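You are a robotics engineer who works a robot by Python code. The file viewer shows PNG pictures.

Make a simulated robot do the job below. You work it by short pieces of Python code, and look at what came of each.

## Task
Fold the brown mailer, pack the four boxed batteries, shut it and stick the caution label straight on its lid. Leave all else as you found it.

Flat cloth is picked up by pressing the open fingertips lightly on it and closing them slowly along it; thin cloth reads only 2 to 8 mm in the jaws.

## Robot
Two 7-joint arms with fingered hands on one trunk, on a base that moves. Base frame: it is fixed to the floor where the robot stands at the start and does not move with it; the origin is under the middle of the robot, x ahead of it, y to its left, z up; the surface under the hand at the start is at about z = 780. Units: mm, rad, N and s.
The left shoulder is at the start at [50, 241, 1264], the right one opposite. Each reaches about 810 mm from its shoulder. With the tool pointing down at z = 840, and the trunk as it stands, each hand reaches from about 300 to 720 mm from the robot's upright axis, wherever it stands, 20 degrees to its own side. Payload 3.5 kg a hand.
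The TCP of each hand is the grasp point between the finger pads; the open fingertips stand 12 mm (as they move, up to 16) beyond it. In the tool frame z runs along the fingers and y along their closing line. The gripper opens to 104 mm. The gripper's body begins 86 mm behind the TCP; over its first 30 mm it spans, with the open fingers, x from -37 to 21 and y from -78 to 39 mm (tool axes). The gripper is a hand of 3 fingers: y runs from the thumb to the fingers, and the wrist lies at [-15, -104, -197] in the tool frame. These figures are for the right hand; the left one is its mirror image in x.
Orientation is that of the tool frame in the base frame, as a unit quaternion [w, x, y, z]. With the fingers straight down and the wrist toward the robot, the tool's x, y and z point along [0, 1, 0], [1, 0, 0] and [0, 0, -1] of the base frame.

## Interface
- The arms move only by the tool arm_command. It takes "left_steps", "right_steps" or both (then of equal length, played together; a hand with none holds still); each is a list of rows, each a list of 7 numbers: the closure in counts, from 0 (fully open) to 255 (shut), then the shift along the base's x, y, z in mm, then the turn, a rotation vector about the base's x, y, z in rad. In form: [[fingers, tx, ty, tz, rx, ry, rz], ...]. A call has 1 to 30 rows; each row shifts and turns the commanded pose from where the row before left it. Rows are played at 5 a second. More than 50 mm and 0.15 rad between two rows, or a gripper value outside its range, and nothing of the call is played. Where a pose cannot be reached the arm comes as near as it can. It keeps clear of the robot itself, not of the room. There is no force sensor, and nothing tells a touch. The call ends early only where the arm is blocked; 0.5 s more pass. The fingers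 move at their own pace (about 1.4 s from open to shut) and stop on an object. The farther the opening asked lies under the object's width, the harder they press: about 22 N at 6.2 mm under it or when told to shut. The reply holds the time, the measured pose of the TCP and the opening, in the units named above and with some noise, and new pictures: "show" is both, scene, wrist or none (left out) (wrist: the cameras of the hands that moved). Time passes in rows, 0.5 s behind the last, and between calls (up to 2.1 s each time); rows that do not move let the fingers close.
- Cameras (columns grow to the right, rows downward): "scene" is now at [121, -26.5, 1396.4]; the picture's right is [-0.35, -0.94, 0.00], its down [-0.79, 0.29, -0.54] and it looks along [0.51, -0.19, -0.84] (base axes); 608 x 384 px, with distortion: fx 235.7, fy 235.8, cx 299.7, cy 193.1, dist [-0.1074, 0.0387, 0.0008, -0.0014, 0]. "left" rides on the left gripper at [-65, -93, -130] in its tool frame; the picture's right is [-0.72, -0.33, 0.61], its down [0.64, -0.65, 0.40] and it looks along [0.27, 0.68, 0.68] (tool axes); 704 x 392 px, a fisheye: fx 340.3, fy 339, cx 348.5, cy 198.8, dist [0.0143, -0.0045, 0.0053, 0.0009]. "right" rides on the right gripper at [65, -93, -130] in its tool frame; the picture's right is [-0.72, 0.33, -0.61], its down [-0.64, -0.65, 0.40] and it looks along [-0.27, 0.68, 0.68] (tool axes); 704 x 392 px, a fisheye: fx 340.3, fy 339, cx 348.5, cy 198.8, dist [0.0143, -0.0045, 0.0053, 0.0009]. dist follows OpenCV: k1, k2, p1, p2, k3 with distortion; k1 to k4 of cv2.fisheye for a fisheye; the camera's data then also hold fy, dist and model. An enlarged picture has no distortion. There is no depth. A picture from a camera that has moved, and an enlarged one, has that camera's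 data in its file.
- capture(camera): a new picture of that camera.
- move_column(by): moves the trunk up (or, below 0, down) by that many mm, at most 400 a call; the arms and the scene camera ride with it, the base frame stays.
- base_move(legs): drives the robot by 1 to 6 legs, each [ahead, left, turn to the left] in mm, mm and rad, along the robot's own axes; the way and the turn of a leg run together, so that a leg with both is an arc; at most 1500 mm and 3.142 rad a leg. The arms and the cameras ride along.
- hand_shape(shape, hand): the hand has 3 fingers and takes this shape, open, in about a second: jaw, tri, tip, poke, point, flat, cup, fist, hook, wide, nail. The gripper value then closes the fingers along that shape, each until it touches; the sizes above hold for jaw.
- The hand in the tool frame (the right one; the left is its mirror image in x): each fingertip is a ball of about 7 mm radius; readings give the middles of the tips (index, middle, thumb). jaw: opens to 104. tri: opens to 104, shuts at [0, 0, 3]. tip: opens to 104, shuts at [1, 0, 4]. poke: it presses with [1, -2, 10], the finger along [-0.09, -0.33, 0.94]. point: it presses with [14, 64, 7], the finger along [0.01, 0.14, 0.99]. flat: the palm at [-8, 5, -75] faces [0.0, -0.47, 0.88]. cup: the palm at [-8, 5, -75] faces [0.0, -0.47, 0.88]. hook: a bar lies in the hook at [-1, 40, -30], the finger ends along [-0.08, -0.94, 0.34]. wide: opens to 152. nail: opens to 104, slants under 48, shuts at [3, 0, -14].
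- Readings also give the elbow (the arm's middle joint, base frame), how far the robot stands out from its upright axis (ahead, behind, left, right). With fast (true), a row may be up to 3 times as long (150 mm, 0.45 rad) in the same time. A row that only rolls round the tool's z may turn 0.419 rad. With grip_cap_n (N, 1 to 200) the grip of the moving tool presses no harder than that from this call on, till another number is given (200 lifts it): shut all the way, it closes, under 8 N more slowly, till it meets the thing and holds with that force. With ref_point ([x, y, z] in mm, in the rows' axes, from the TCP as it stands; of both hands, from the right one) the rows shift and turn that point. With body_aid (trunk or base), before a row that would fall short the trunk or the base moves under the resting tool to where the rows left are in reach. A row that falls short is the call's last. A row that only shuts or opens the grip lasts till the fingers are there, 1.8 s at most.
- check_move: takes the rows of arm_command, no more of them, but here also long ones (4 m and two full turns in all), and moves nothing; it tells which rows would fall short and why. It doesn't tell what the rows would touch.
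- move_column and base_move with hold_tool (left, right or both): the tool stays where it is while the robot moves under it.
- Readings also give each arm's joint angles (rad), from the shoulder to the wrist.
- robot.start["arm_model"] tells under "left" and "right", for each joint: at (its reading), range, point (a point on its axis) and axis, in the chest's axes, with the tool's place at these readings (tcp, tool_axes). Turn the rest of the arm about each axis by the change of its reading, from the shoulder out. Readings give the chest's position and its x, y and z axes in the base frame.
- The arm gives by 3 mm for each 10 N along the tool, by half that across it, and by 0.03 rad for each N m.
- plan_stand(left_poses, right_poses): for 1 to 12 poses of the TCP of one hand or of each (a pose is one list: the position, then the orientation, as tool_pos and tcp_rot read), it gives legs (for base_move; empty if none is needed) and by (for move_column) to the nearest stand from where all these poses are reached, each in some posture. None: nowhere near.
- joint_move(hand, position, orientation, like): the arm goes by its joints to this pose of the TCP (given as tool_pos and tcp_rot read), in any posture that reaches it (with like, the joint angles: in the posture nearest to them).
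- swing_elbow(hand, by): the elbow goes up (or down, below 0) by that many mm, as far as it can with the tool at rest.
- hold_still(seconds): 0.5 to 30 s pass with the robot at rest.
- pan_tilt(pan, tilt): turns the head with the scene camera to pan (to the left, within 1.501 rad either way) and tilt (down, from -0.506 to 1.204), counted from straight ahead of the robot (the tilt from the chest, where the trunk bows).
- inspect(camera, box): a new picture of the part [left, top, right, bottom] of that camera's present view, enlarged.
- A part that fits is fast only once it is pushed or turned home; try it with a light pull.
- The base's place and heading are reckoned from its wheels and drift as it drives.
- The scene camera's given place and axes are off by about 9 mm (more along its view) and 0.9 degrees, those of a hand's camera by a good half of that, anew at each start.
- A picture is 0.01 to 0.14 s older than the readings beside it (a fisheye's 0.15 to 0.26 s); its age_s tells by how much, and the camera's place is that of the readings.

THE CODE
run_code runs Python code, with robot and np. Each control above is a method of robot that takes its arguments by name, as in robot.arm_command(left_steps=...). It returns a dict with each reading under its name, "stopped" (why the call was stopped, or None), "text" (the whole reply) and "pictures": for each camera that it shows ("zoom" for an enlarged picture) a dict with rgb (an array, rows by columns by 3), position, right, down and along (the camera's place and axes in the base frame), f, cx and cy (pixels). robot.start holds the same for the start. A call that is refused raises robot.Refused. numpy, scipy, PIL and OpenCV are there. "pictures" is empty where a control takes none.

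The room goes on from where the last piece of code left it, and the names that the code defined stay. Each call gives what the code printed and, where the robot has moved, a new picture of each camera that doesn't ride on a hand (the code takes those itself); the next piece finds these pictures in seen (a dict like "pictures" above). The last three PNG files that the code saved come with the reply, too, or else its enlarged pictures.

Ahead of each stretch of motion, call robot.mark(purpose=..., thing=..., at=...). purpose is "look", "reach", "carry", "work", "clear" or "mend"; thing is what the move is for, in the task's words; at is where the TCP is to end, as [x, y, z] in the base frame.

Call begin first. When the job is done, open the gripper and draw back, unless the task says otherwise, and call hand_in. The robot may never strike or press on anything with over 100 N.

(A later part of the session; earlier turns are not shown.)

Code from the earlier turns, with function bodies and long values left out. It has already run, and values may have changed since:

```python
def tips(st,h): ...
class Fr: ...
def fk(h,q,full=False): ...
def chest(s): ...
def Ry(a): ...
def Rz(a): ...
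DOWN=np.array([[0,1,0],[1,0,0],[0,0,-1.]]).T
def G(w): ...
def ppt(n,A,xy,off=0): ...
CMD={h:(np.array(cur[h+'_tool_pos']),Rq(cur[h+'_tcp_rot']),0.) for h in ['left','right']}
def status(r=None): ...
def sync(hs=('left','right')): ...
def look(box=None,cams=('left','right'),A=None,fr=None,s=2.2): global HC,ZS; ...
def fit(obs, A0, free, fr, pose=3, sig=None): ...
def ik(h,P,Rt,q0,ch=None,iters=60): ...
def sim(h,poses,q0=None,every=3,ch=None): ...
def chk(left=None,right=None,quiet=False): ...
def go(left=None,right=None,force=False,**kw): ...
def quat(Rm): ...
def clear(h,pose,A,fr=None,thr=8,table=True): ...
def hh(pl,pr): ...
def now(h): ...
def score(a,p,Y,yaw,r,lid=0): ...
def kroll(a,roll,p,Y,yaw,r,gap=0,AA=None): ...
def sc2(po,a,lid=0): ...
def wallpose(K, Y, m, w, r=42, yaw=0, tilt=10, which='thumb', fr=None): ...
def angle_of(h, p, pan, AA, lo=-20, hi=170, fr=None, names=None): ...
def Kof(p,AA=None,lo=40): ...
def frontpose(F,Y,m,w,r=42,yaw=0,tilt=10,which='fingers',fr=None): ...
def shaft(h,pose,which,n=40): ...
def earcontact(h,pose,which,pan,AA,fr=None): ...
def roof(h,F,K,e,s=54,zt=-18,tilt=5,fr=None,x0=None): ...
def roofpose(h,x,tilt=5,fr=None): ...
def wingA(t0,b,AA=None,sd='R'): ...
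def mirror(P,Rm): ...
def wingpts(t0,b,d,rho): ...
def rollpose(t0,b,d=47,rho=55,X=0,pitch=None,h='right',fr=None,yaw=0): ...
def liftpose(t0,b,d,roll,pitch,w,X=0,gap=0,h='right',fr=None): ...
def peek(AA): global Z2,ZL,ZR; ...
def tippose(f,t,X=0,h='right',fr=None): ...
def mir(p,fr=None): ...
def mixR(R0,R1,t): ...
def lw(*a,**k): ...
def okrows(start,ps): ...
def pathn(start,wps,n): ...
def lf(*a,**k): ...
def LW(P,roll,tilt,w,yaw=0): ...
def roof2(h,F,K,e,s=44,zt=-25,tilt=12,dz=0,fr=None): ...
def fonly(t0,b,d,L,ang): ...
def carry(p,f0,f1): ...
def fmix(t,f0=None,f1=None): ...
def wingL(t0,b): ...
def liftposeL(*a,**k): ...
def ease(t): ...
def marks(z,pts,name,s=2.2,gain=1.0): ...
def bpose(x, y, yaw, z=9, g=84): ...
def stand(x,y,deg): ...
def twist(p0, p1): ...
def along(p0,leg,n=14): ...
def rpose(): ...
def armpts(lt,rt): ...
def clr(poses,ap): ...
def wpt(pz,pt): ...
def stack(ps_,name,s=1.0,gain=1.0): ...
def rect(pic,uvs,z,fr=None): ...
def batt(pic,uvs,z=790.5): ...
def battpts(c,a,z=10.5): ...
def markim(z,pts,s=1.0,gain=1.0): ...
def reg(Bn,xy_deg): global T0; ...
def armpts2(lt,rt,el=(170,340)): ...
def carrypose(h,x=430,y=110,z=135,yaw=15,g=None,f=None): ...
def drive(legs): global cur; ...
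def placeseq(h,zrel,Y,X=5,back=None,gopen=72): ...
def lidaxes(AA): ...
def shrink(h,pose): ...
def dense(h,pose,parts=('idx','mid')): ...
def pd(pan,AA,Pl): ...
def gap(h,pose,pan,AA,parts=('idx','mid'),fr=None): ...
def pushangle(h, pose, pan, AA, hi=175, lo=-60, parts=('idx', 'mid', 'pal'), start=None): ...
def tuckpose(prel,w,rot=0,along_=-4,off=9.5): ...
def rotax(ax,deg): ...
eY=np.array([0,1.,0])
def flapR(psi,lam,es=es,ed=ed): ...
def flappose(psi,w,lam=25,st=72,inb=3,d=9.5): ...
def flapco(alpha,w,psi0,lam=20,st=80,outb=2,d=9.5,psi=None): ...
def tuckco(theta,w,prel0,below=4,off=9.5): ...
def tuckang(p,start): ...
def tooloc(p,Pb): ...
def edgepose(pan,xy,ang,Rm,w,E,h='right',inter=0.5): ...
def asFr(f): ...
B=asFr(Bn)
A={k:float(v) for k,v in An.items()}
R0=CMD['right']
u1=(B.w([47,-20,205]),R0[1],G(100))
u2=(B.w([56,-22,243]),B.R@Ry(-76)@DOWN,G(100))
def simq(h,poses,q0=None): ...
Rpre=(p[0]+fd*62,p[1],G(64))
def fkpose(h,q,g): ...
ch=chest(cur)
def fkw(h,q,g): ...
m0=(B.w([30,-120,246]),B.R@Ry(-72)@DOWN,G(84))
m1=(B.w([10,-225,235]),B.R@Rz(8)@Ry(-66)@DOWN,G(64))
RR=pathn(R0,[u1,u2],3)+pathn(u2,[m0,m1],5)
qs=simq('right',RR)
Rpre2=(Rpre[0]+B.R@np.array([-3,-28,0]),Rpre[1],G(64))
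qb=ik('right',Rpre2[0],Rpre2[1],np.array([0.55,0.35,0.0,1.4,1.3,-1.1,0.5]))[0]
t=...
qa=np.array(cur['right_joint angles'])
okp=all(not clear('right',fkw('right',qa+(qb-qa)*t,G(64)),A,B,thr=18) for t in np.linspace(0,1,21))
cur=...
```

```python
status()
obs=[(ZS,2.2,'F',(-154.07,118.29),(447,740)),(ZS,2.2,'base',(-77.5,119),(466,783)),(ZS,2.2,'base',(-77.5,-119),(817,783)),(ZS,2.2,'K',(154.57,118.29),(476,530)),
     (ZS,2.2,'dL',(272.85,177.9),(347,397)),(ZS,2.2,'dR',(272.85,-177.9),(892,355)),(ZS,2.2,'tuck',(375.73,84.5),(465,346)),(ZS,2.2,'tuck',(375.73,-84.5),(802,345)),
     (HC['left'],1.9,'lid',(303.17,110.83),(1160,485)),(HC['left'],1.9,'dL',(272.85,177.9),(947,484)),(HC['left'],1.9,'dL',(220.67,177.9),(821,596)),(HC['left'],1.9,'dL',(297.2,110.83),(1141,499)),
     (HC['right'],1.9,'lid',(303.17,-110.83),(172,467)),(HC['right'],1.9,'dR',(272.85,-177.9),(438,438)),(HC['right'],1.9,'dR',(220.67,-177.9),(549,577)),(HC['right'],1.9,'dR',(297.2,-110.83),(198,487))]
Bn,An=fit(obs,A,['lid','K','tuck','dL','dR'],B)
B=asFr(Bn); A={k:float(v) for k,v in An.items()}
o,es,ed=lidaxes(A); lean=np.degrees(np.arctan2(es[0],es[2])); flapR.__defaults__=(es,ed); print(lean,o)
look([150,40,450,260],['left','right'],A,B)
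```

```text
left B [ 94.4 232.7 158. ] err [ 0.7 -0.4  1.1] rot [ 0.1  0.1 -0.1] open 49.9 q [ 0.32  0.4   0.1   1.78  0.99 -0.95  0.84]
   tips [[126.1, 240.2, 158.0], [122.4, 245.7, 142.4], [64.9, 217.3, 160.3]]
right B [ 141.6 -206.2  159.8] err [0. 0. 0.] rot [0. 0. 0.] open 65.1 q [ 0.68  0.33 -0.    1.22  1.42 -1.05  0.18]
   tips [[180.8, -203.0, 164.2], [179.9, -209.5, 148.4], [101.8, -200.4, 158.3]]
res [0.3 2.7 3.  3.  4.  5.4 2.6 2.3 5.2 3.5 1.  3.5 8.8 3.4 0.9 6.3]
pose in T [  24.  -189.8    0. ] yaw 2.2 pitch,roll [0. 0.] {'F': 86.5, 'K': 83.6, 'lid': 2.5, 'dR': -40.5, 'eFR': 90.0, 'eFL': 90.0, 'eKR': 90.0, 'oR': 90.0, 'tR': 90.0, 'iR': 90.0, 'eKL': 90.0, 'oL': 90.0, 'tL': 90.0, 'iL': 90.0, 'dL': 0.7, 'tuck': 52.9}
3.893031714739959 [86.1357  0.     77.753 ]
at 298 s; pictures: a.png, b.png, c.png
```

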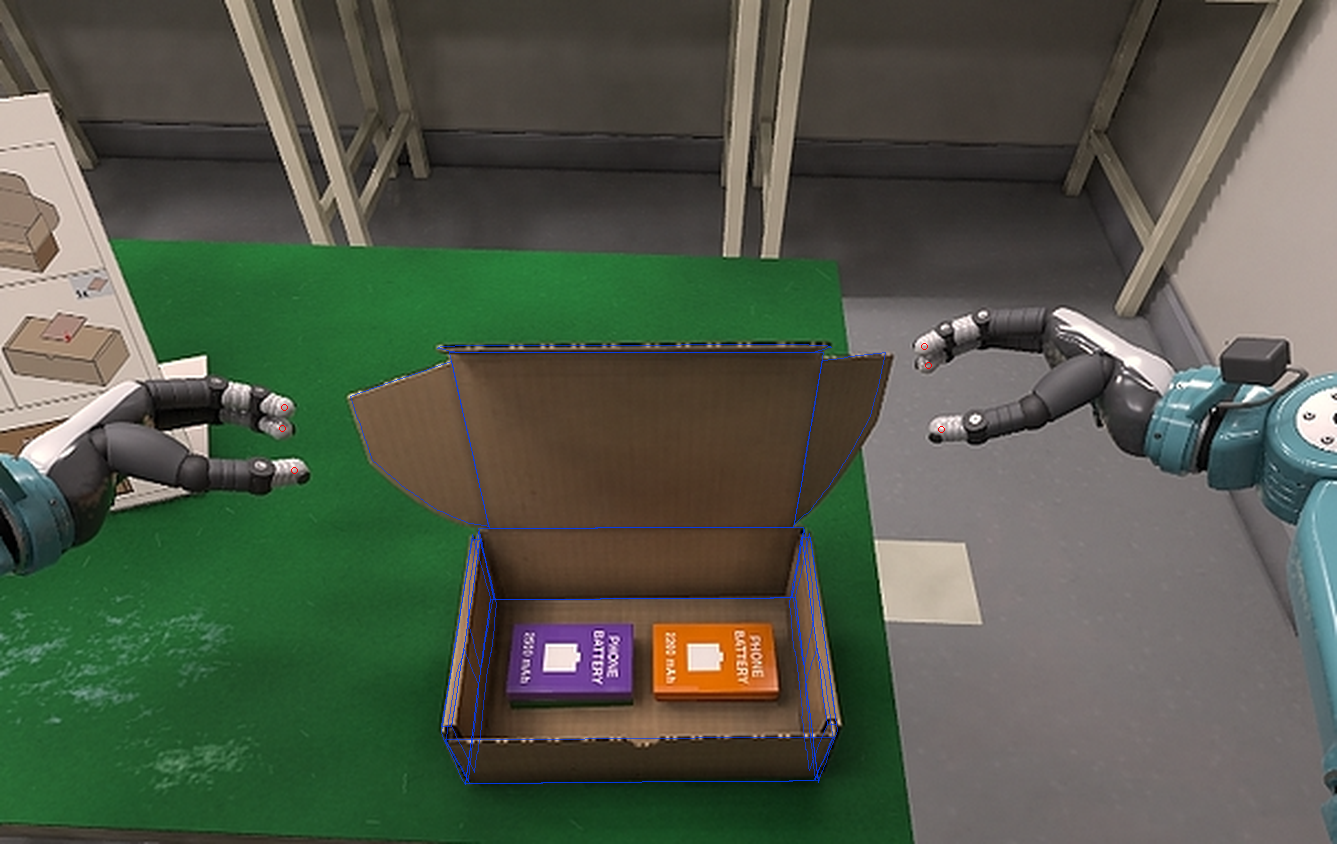

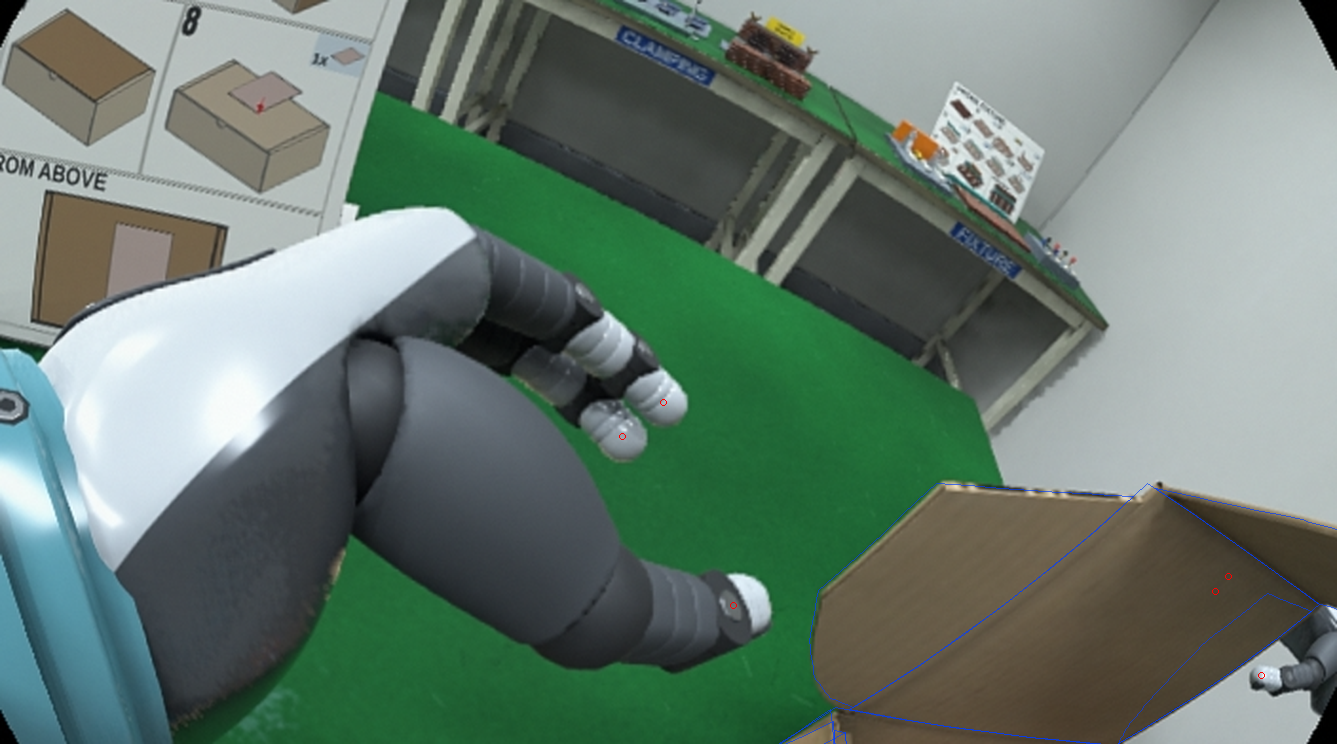

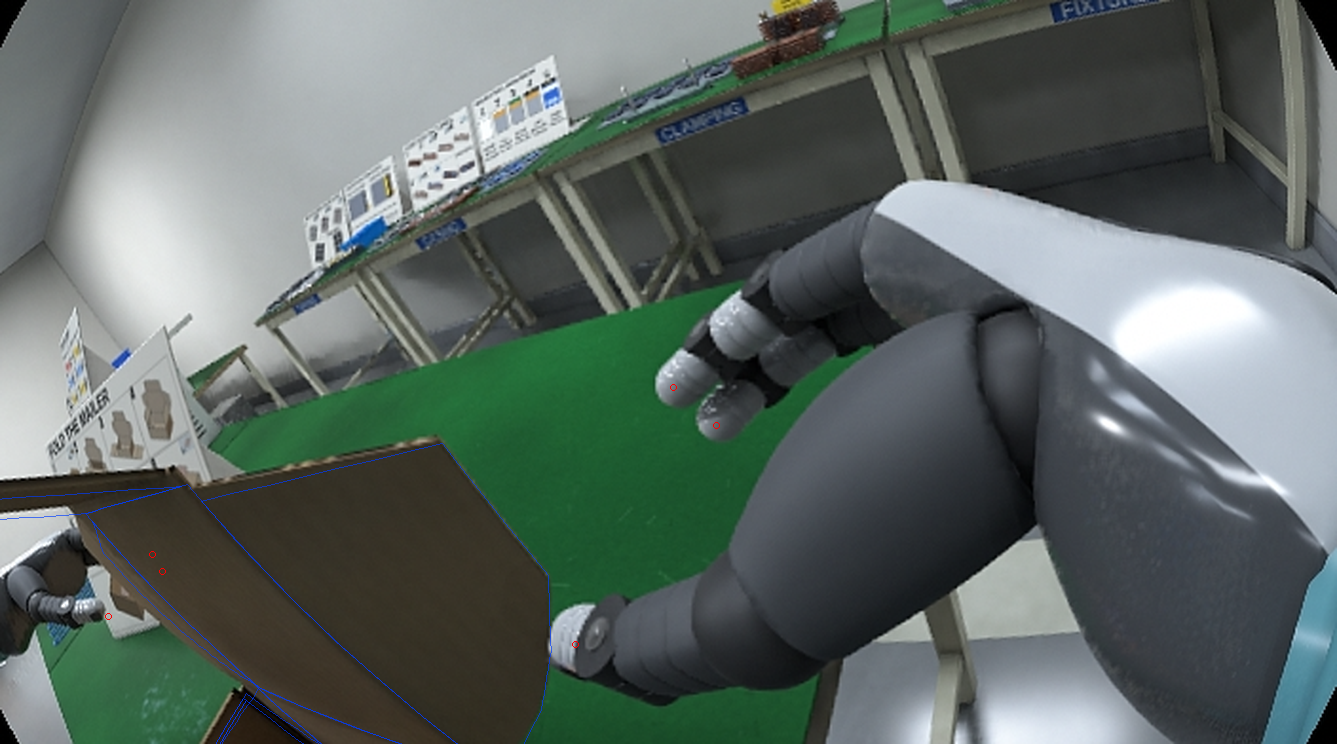

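```python
A['dR']=-38.5
def fl(alpha,psi,w,d=9.0,outb=-1,st=80): return flapco(alpha,w,0,st=st,outb=outb,d=d,psi=psi)[0]
Rin=[ (fl(-38,6,62,d=16)[0]+flapco(-38,62,0,psi=6)[1]*32,)+fl(-38,6,62,d=16)[1:], fl(-38,8,58,d=11,outb=2)]
Rin=pathn(CMD['right'],Rin,3)
p,fd,fn=flapco(0,44,0,psi=24,d=15)
Lin=[mir((p[0]+fd*45,p[1],p[2])),mir(fl(0,24,36,d=11))]
Lin=pathn(CMD['left'],Lin,3)
print(len(Rin),len(Lin))
for q in Rin: print(clear('right',q,A,B,thr=7),end=';')
print()
for q in Lin: print(clear('left',q,A,B,thr=7),end=';')
print()
Rt=[(-33,12,46),(-24,16,34),(-14,22,24),(-4,29,18),(4,36,16),(12,44,16),(20,52,16),(28,60,16)]
Lt=[(0,24,28),(0,24,22),(0,26,18),(0,29,16),(4,36,16),(12,44,16),(20,52,16),(28,60,16)]
Ra=[fl(*t) for t in Rt]; La=[mir(fl(*t)) for t in Lt]
for q,t in zip(Ra,Rt): print(t,pushangle('right',q,'dR',A,start=t[0]+22,lo=-70,parts=('idx','mid')),np.round(gap('right',q,'dR',dict(A,dR=t[0]),('pal',))[0],1),np.round(gap('right',q,'lid',A,('thb',))[0],1),np.round(gap('right',q,'lid',A)[0],1))
sim('right',Rin+Ra,every=2); sim('left',Lin+La,every=2); chk(Lin+La,Rin+Ra)
```

```text
3 3
[];['dR+:thb0 7'];['lid+:thb0 3', 'dR+:thb0 2'];
[];['dL+:thb0 4'];['lid+:thb0 2', 'dL+:thb0 2'];
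(-33, 12, 46) (-34.5, 'idx2') 19.5 -0.6 45.1
(-24, 16, 34) (-19.0, 'idx2') 15.3 -0.8 32.5
(-14, 22, 24) (-6.5, 'idx2') 12.3 -0.8 22.2
(-4, 29, 18) (4.5, 'idx2') 10.1 -0.9 15.9
(4, 36, 16) (12.5, 'idx2') 9.4 -1.0 13.8
(12, 44, 16) (20.5, 'idx2') 9.4 -1.3 13.8
(20, 52, 16) (28.5, 'idx2') 9.4 -1.8 13.8
(28, 60, 16) (36.5, 'idx2') 9.4 -2.4 13.8
0 [ 0.65  0.3  -0.05  1.3   1.33 -1.01  0.31] err 0.000 reach 497
2 [ 0.55  0.25 -0.12  1.52  1.12 -0.93  0.58] err 0.000 reach 461
4 [ 0.43  0.22 -0.12  1.71  0.87 -0.87  0.8 ] err 0.000 reach 424
6 [ 0.3   0.07 -0.1   1.9   0.45 -0.87  1.05] err 0.000 reach 385
8 [ 0.21 -0.19 -0.08  1.98 -0.02 -0.85  1.2 ] err 0.000 reach 366
10 [ 0.14 -0.4  -0.14  1.97 -0.58 -0.77  1.48] err 0.001 reach 370
0 [ 0.32  0.33  0.05  1.81  0.89 -0.9   0.88] err 0.000 reach 404
2 [ 0.33  0.17 -0.06  1.84  0.64 -0.87  0.96] err 0.000 reach 397
4 [ 0.32  0.16 -0.06  1.86  0.63 -0.87  0.97] err 0.000 reach 392
6 [ 0.28  0.09 -0.05  1.92  0.47 -0.88  1.04] err 0.000 reach 379
8 [ 0.19 -0.17 -0.04  2.01  0.01 -0.86  1.18] err 0.000 reach 359
10 [ 0.13 -0.4  -0.09  2.   -0.53 -0.77  1.43] err 0.001 reach 361
11 rows: ['every row is in reach']
at 298 s; pictures: scene
```

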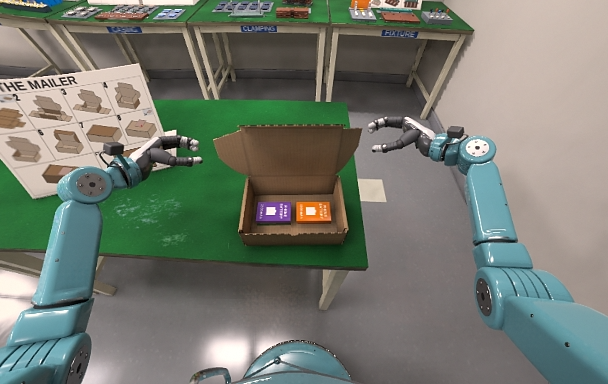

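```python
Rt=[(-33,12,46,9.5),(-24,16,34,9.2),(-14,22,24,9),(-4,29,18,9),(4,36,16,9),(12,44,16,9.3),(20,52,16,9.8),(28,60,16,10.4)]
Lt=[(0,24,28,10),(0,24,22,9.5),(0,26,18,9),(0,29,16,9),(4,36,16,9),(12,44,16,9.3),(20,52,16,9.8),(28,60,16,10.4)]
Ra=[fl(*t) for t in Rt]; La=[mir(fl(*t)) for t in Lt]
sE=154.567+108
Ef=tooloc(Ra[-1],ppt('dR',dict(A,dR=28),(sE,-177.9))); print(Ef,gap('right',Ra[-1],'dR',dict(A,dR=28)))
Rb=[]
for al,psi,w in ((38,61,30),(48,62,46),(58,62,62),(67,62,78),(75,62,94)):
    p,y,n=edgepose('dR',(sE,-177.9),al,flapR(psi,20),w,Ef+[0,5,0],inter=8); Rb.append(p)
    print(al,y,n,np.round(B.l(p[0])),clear('right',p,dict(A,dR=al),B,thr=15),hh(mir(p),p))
Lb=[mir(p) for p in Rb]
chk(Lin+La+Lb,Rin+Ra+Rb)
```

```text
[  8.4528  28.8916 -55.6427] (-8.38592375287466, 'idx2')
38 29.391640622520676 idx2 [  79. -114.  159.] ['lid-:idx0 12', 'dR+:idx2 -8'] (108, 'cam0', 'cam0')
48 30.391640622520676 idx2 [  71. -106.  160.] ['lid+:idx0 11', 'dR+:idx2 -7'] (86, 'cam0', 'cam0')
58 31.391640622520676 idx2 [ 64. -95. 160.] ['lid+:idx0 9', 'dR+:idx2 -7'] (65, 'cam0', 'cam0')
67 32.391640622520676 idx2 [ 58. -85. 161.] ['lid+:idx0 7', 'dR-:idx2 -7'] (45, 'cam0', 'cam0')
75 33.391640622520676 idx2 [ 55. -76. 161.] ['lid+:idx0 4', 'dR-:idx2 -7'] (25, 'cam0', 'cam0')
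16 rows: ['every row is in reach']
at 298 s; pictures: scene
```

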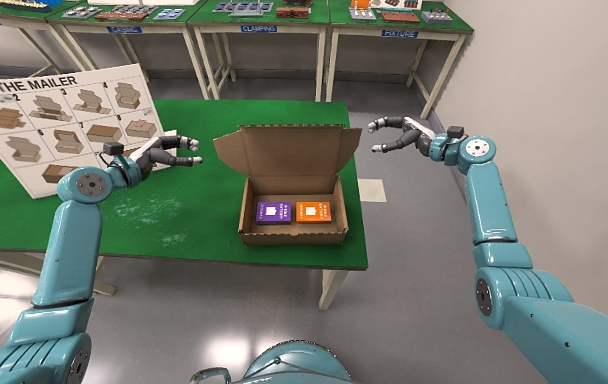

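```python
robot.mark(purpose='work',thing='dust flaps of the mailer lid',at=[float(v) for v in Rb[-2][0]])
r=go(Lin+La[:4],Rin+Ra[:4])
look([150,40,450,260],['left','right'],dict(A,dR=-4),B)
```

```text
left B [ 95.4 120.  158.1] err [ 0.2 -0.  -0.2] rot [ 0.3 -0.3 -0. ] open 18.5 q [ 0.29  0.18 -0.12  1.92  0.46 -0.84  1.14]
   tips [[103.7, 119.4, 162.7], [105.2, 128.3, 146.2], [87.8, 113.8, 159.3]]
right B [  97.1 -120.9  159. ] err [1.  0.3 0.7] rot [ 0.3  0.5 -0.3] open 30.9 q [ 0.32  0.15 -0.16  1.89  0.43 -0.83  1.17]
   tips [[120.9, -128.2, 162.2], [110.3, -130.9, 145.9], [81.6, -110.3, 159.8]]
at 300 s; pictures: scene, a.png, b.png, c.png
```

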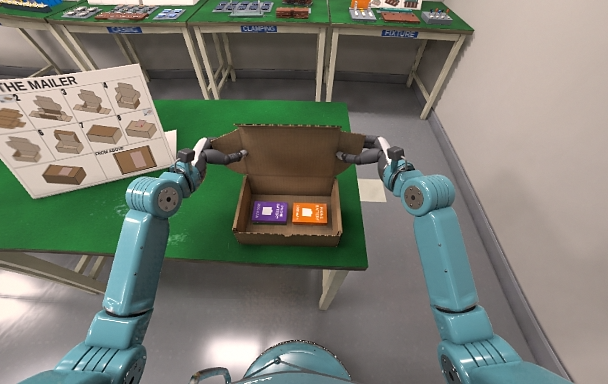

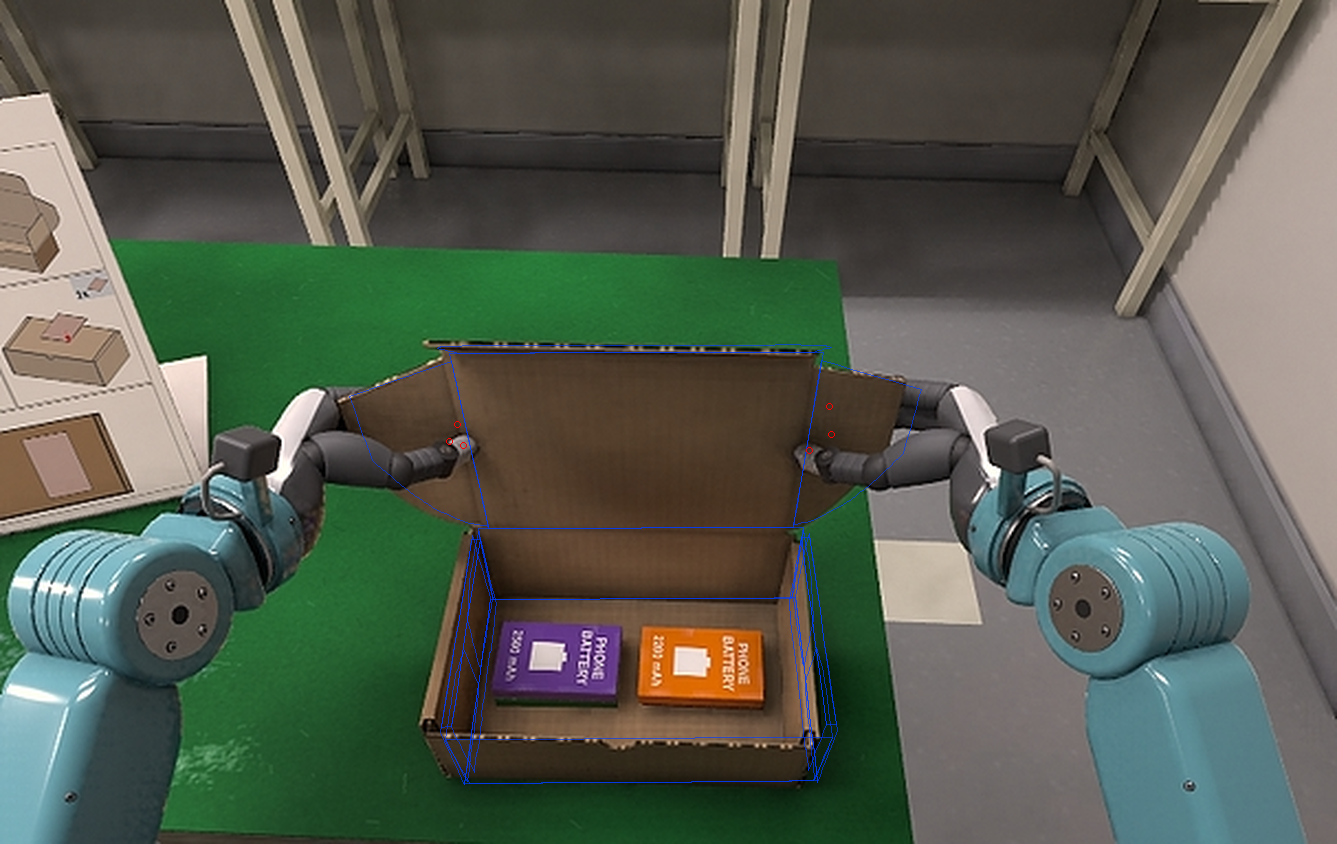

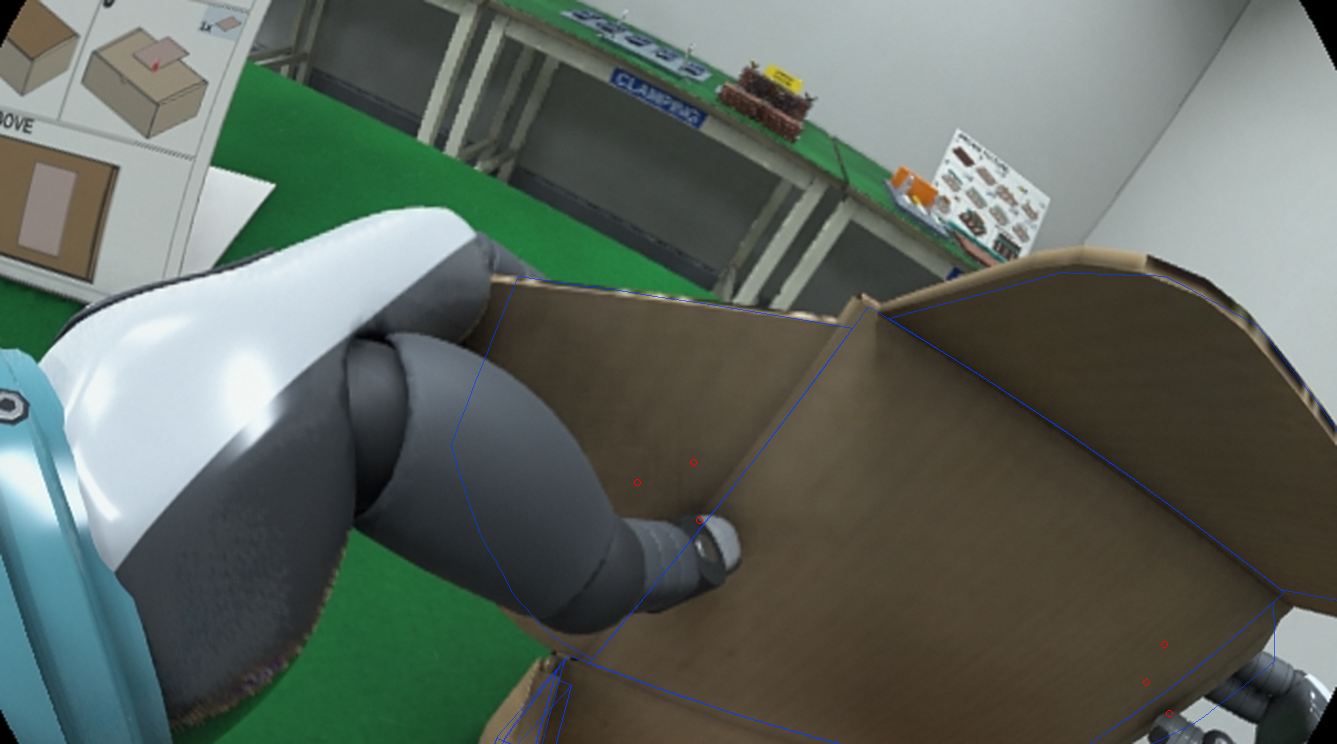

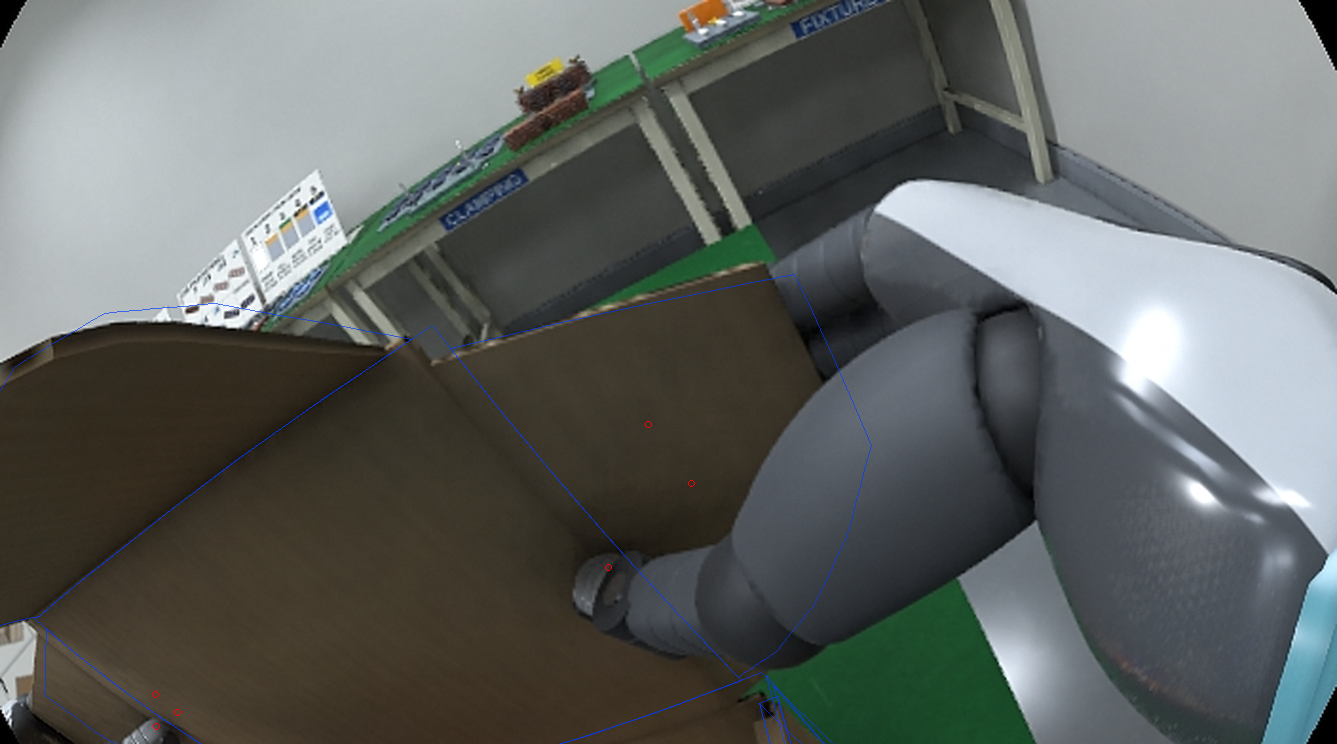

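```python
cur=robot.hold_still(seconds=0.5)
look([150,40,450,260],['left','right'],dict(A,dR=-10),B)
status()
for h in ('left','right'): print(cur[h+'_fingertips'],cur[h+'_opening'],CMD[h][2])
```

```text
left B [ 95.5 120.5 158.6] err [0.3 0.5 0.3] rot [ 0.3 -0.3 -0. ] open 13.5 q [ 0.29  0.18 -0.12  1.92  0.46 -0.83  1.14]
   tips [[107.2, 121.5, 162.2], [105.7, 128.0, 146.7], [85.9, 113.1, 158.3]]
right B [  96.7 -122.7  159.6] err [ 0.7 -1.5  1.3] rot [ 0.3  0.3 -0.1] open 15.2 q [ 0.32  0.15 -0.16  1.89  0.43 -0.83  1.17]
   tips [[109.2, -125.9, 163.1], [106.3, -129.2, 147.0], [93.6, -119.6, 160.1]]
[[-5.7, 10.4, 2.9], [11.0, 13.1, 2.7], [0.2, -12.0, 2.0]] 13.5 216.0
[[5.2, 12.2, 1.4], [-11.4, 12.3, 3.4], [0.6, -4.3, 1.0]] 15.2 211.0
at 301 s; pictures: scene, a.png, b.png, c.png
```

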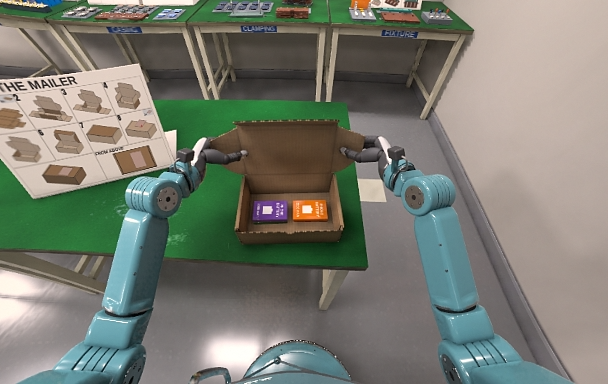

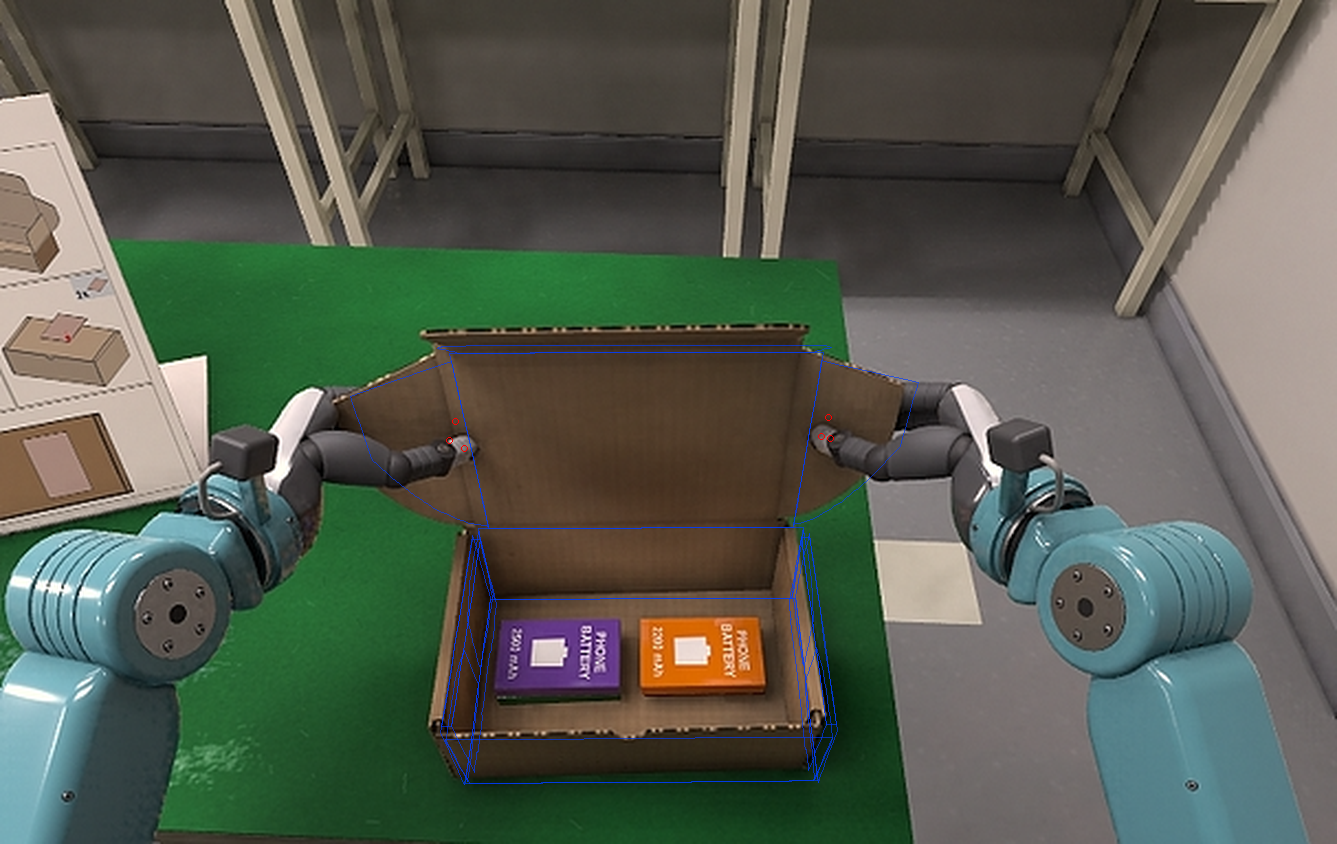

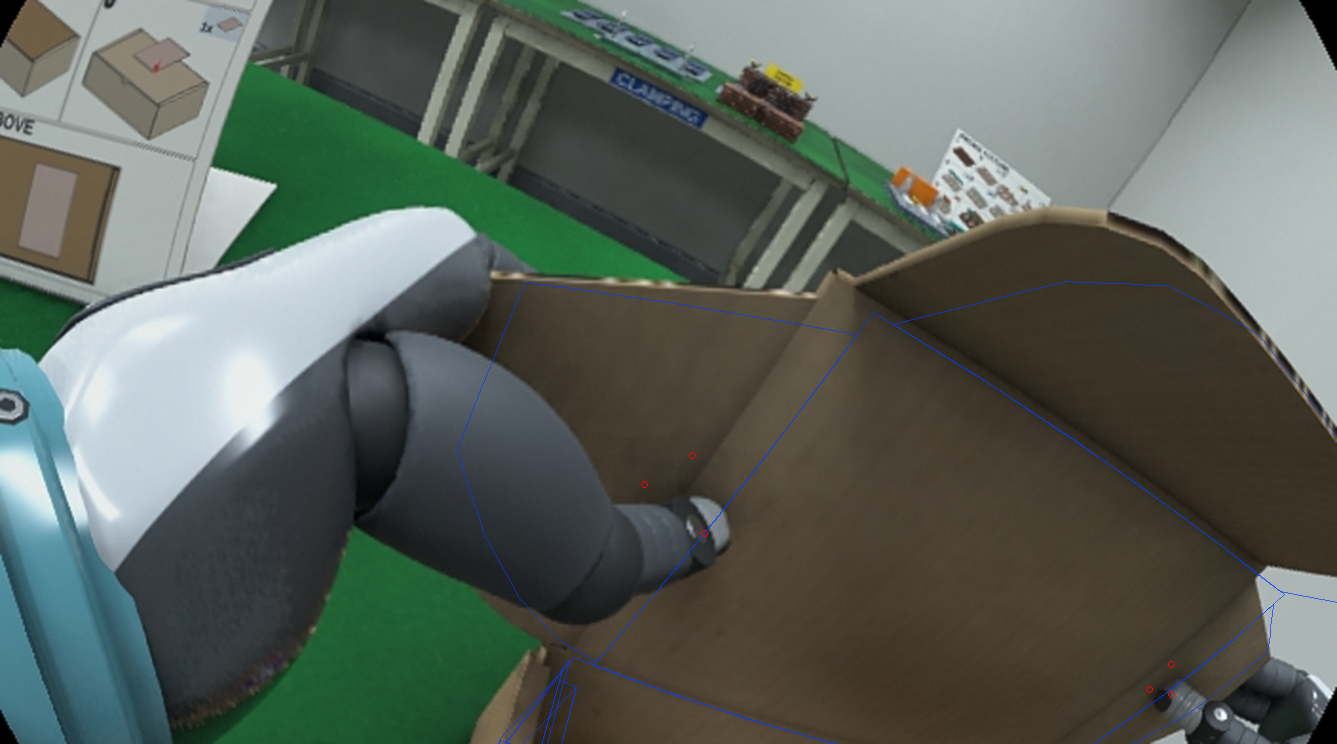

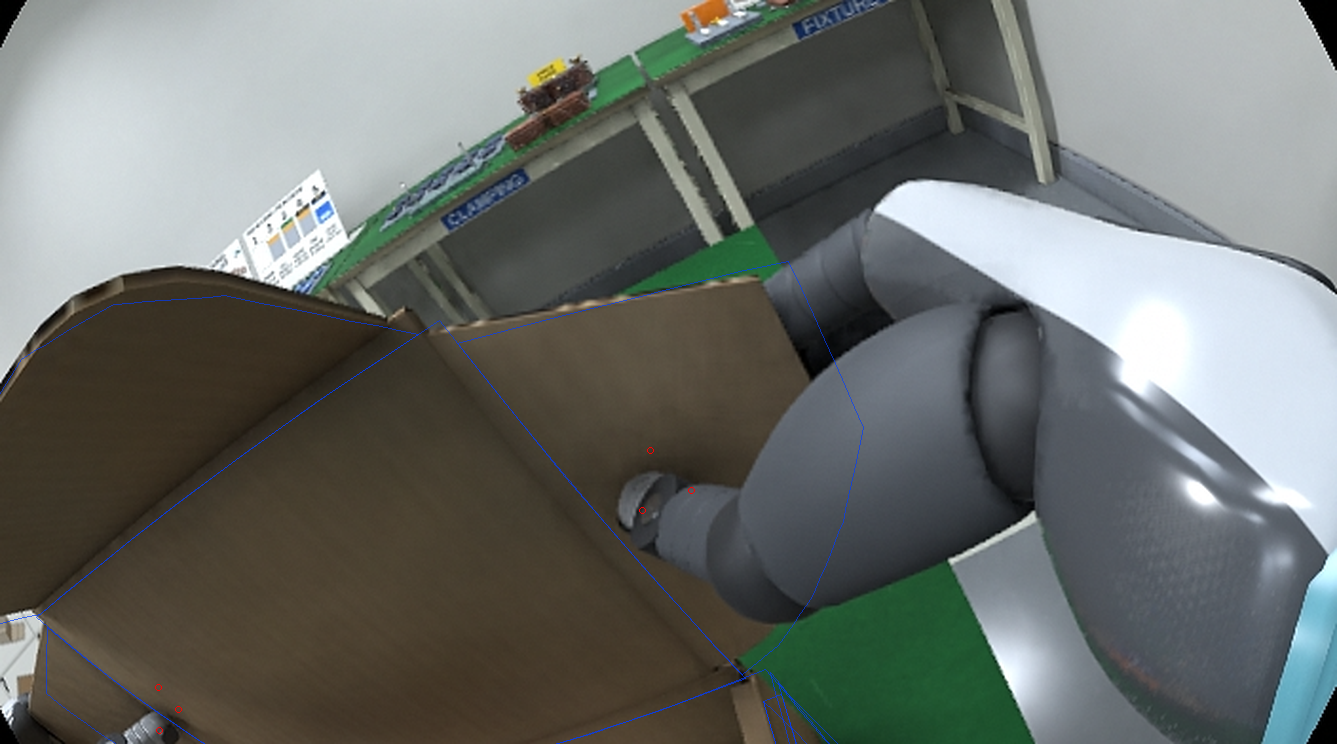

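```python
obs=[(ZS,2.2,'F',(-154.07,118.29),(433,735)),(ZS,2.2,'F',(-154.07,-118.29),(819,727)),(ZS,2.2,'base',(-77.5,119),(455,780)),(ZS,2.2,'base',(-77.5,-119),(806,770)),(ZS,2.2,'K',(154.57,118.29),(464,526)),
     (ZS,2.2,'dL',(272.85,177.9),(335,402)),(ZS,2.2,'dR',(272.85,-177.9),(904,383)),(ZS,2.2,'tuck',(375.73,84.5),(447,331)),(ZS,2.2,'tuck',(375.73,-84.5),(780,326)),
     (HC['left'],1.9,'lid',(303.17,109),(838,270)),(HC['left'],1.9,'dL',(272.85,177.9),(490,273)),(HC['left'],1.9,'dL',(297.2,110.83),(815,296)),(HC['left'],1.9,'lid',(303.17,-109),(1263,567)),
     (HC['right'],1.9,'lid',(303.17,-109),(405,309)),(HC['right'],1.9,'dR',(272.85,-177.9),(760,279)),(HC['right'],1.9,'dR',(297.2,-110.83),(428,332))]
Bn,An=fit(obs,dict(A,dR=0,dL=8),['lid','dL','dR'],B)
Bold=B; B=asFr(Bn); A={k:float(v) for k,v in An.items()}
o,es,ed=lidaxes(A); lean=np.degrees(np.arctan2(es[0],es[2])); flapR.__defaults__=(es,ed); print(lean,o,Bold.l(B.o))
def inlid(Pw,s=1):
    q=B.l(Pw)-o; return np.round([q@es,q@ed,s*q[1]-110.83],1)
for h,s in (('left',1),('right',-1)): print(h,'tips (s,d,out)',[inlid(t,s).tolist() for t in tips(cur,h)], np.round(B.R.T@now(h)[1],2).tolist())
look([150,40,450,260],['left','right'],A,B)
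```

```text
res [2.2 0.5 3.7 2.9 2.2 1.3 1.6 3.9 1.5 3.6 1.  1.7 2.9 5.  2.9 3.5]
pose in T [  29.1 -181.1    0. ] yaw 3.1 pitch,roll [0. 0.] {'F': 86.5, 'K': 83.6, 'lid': 0.5, 'dR': 0.1, 'eFR': 90.0, 'eFL': 90.0, 'eKR': 90.0, 'oR': 90.0, 'tR': 90.0, 'iR': 90.0, 'eKL': 90.0, 'oL': 90.0, 'tL': 90.0, 'iL': 90.0, 'dL': 9.4, 'tuck': 52.9}
5.943069332315564 [86.1357  0.     77.753 ] [5.388  8.4169 0.    ]
left tips (s,d,out) [[85.8, -8.6, 0.5], [70.3, -8.9, 7.1], [79.7, 12.3, -7.4]] [[-0.22, 0.88, 0.42], [0.31, 0.47, -0.83], [-0.93, -0.05, -0.37]]
right tips (s,d,out) [[86.5, -6.6, 25.2], [70.1, -5.3, 28.4], [81.9, 8.6, 18.6]] [[0.24, 0.86, 0.44], [0.29, -0.5, 0.82], [0.93, -0.07, -0.37]]
at 301 s; pictures: a.png, b.png, c.png
```

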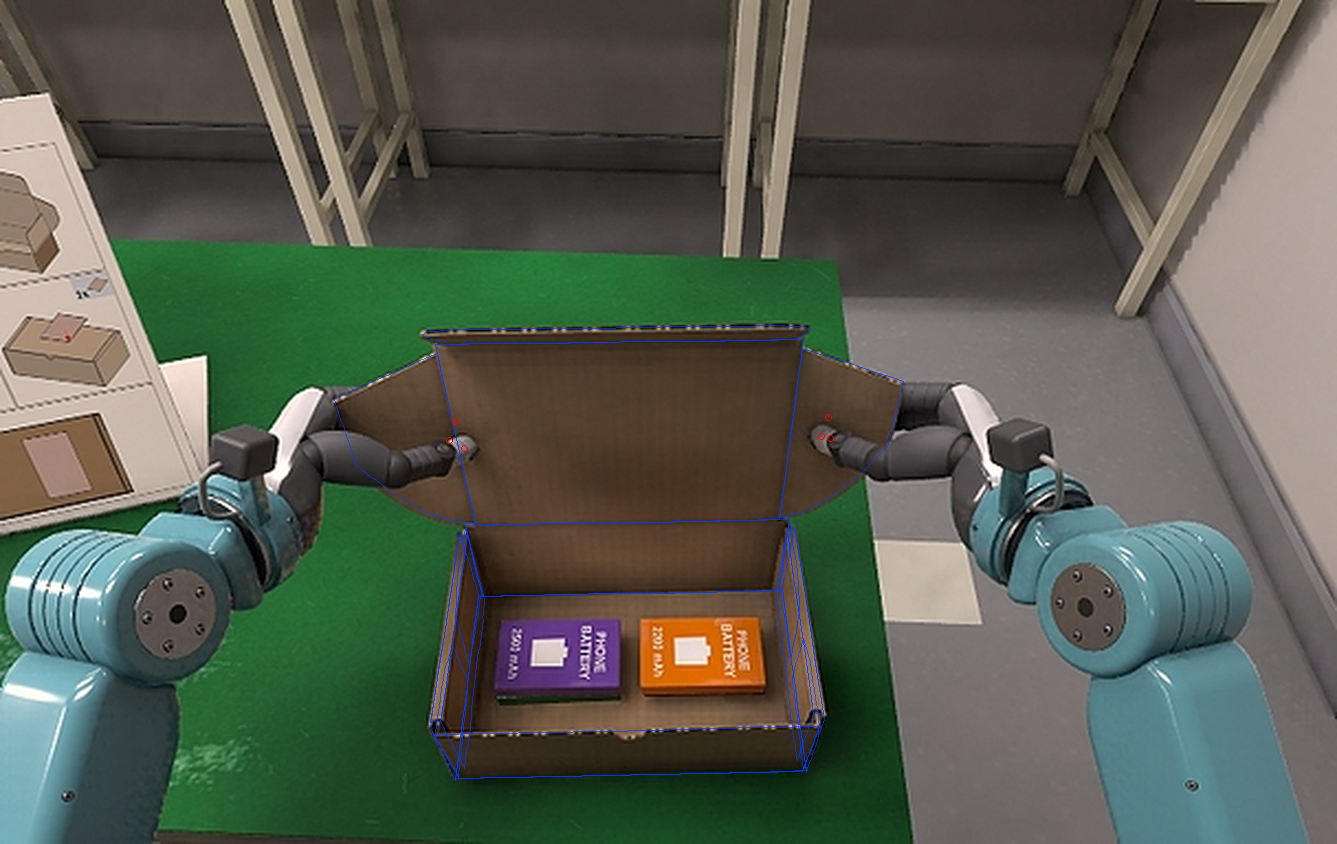

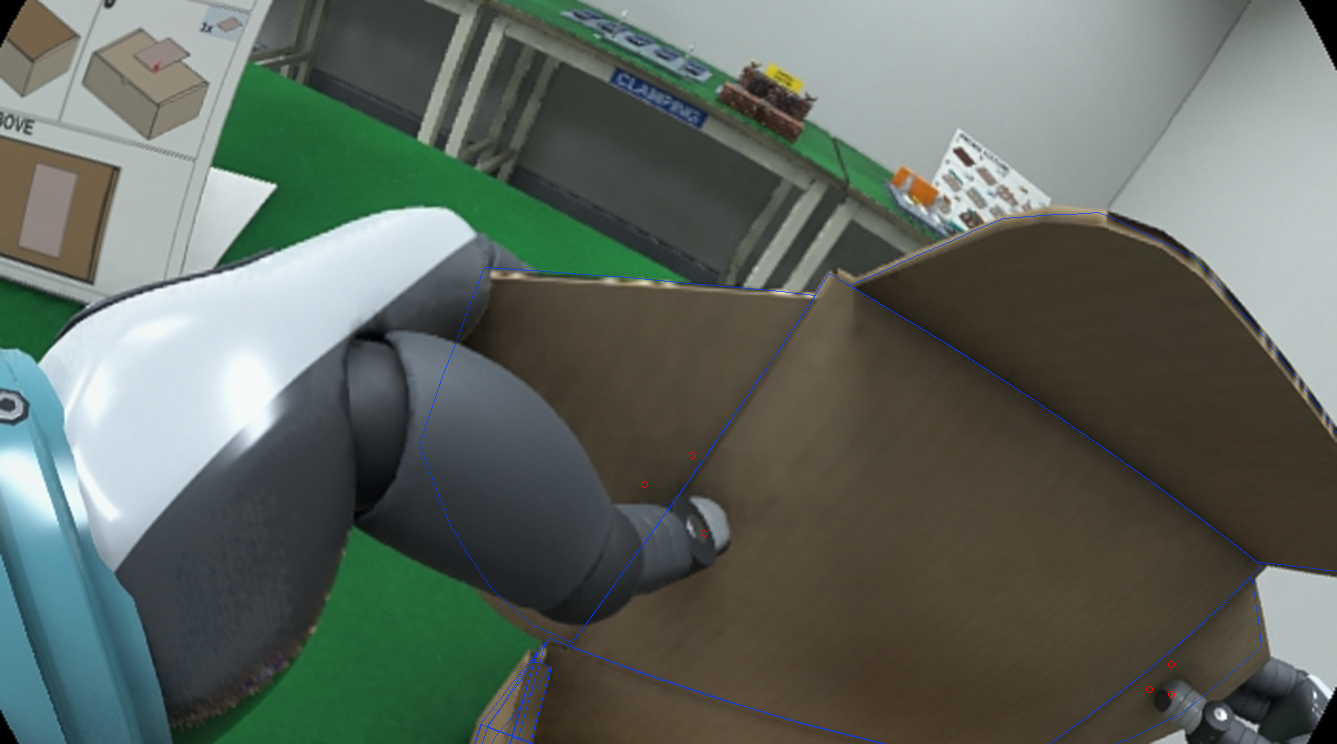

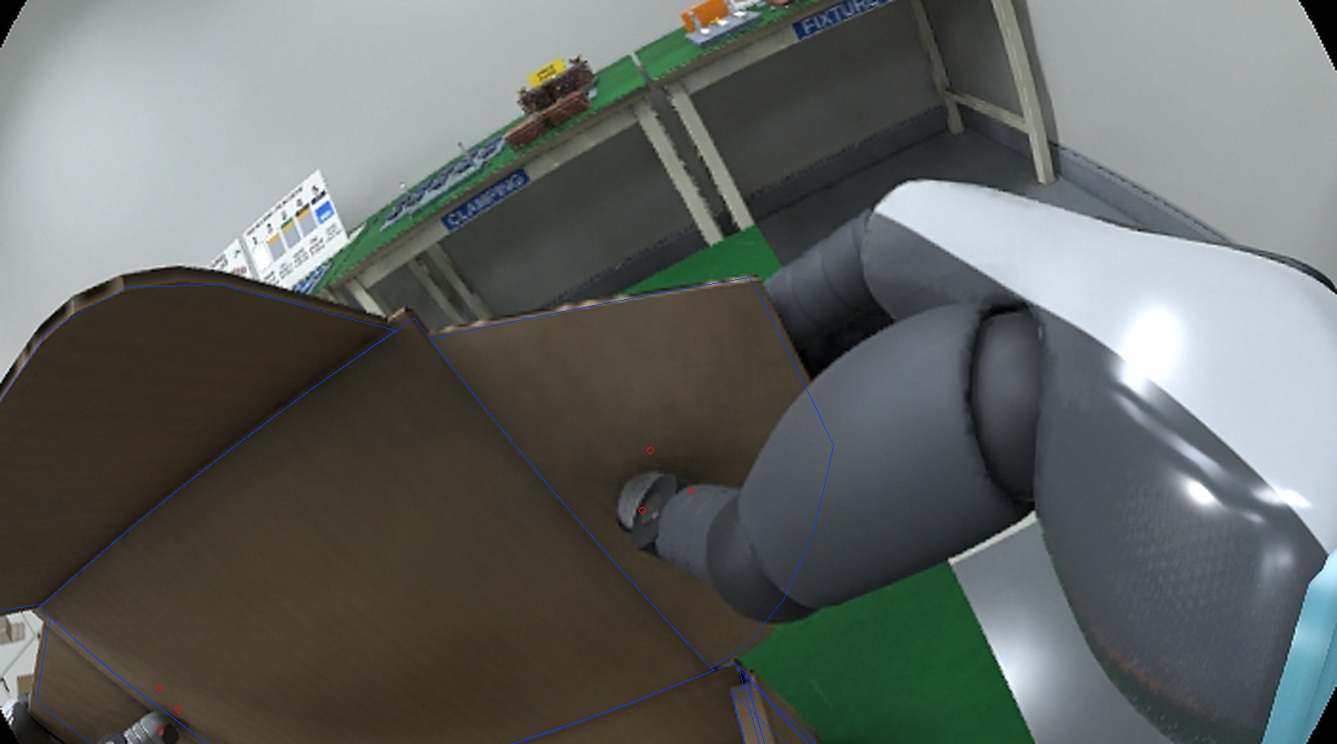

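```python
def corot(h,pose,deg,dfwd=0,g=None):
    s=1 if h=='left' else -1
    c=B.w(o+es*80+eY*s*110.0); ax=B.R@es
    Rw=rotax(ax,deg)
    if (Rw@(B.R@eY*s))@(B.R@ed)<0: Rw=Rw.T
    return (c+Rw@(pose[0]-c)+B.R@ed*dfwd,Rw@pose[1],pose[2] if g is None else g)
L0=CMD['left']; R0=CMD['right']
n=5
La=[corot('left',L0,30*(i+1)/n,1.5*(i+1)/n) for i in range(n)]; Ra=[corot('right',R0,38*(i+1)/n) for i in range(n)]
print(hh(La[-1],Ra[-1]),clear('left',La[-1],dict(A,dL=38),B,thr=5))
if chk(La,Ra):
    r=go(La,Ra)
    look([150,40,450,260],['left','right'],dict(A,dR=35,dL=37),B)
    for h,s in (('left',1),('right',-1)): print(h,'tips (s,d,out)',[inlid(t,s).tolist() for t in tips(cur,h)],cur[h+'_fingertips'])
```

```text
(97, 'cam0', 'cam0') ['lid+:thb0 1', 'dL-:idx2 -7']
5 rows: ['every row is in reach']
left B [ 91.1 109.8 157.8] err [ 0.6  1.1 -0.7] rot [-0.3 -0.1 -0.1] open 15.9 q [ 0.21 -0.1  -0.28  1.98 -0.56 -0.94  1.76]
   tips [[104.7, 119.4, 161.6], [97.7, 123.3, 145.8], [84.5, 95.4, 155.5]]
right B [  78.6 -122.7  159.9] err [1.7 0.3 0.4] rot [ 0.2 -0.2 -0.1] open 17.6 q [ 0.51  0.24 -0.82  1.92 -0.65 -1.41  2.38]
   tips [[89.9, -134.6, 163.2], [83.9, -137.3, 148.0], [75.0, -106.3, 159.4]]
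left tips (s,d,out) [[85.3, -9.8, 8.6], [68.9, -4.5, 12.5], [77.2, 9.6, -15.4]] [[-6.4, 15.3, 4.2], [11.2, 15.3, 3.3], [1.6, -15.6, 3.0]]
right tips (s,d,out) [[85.3, 5.1, 23.8], [69.7, 9.5, 26.5], [80.0, 19.6, -4.5]] [[5.6, 15.3, 4.1], [-10.9, 15.7, 4.3], [0.5, -16.5, 2.8]]
at 303 s; pictures: scene, a.png, b.png, c.png
```

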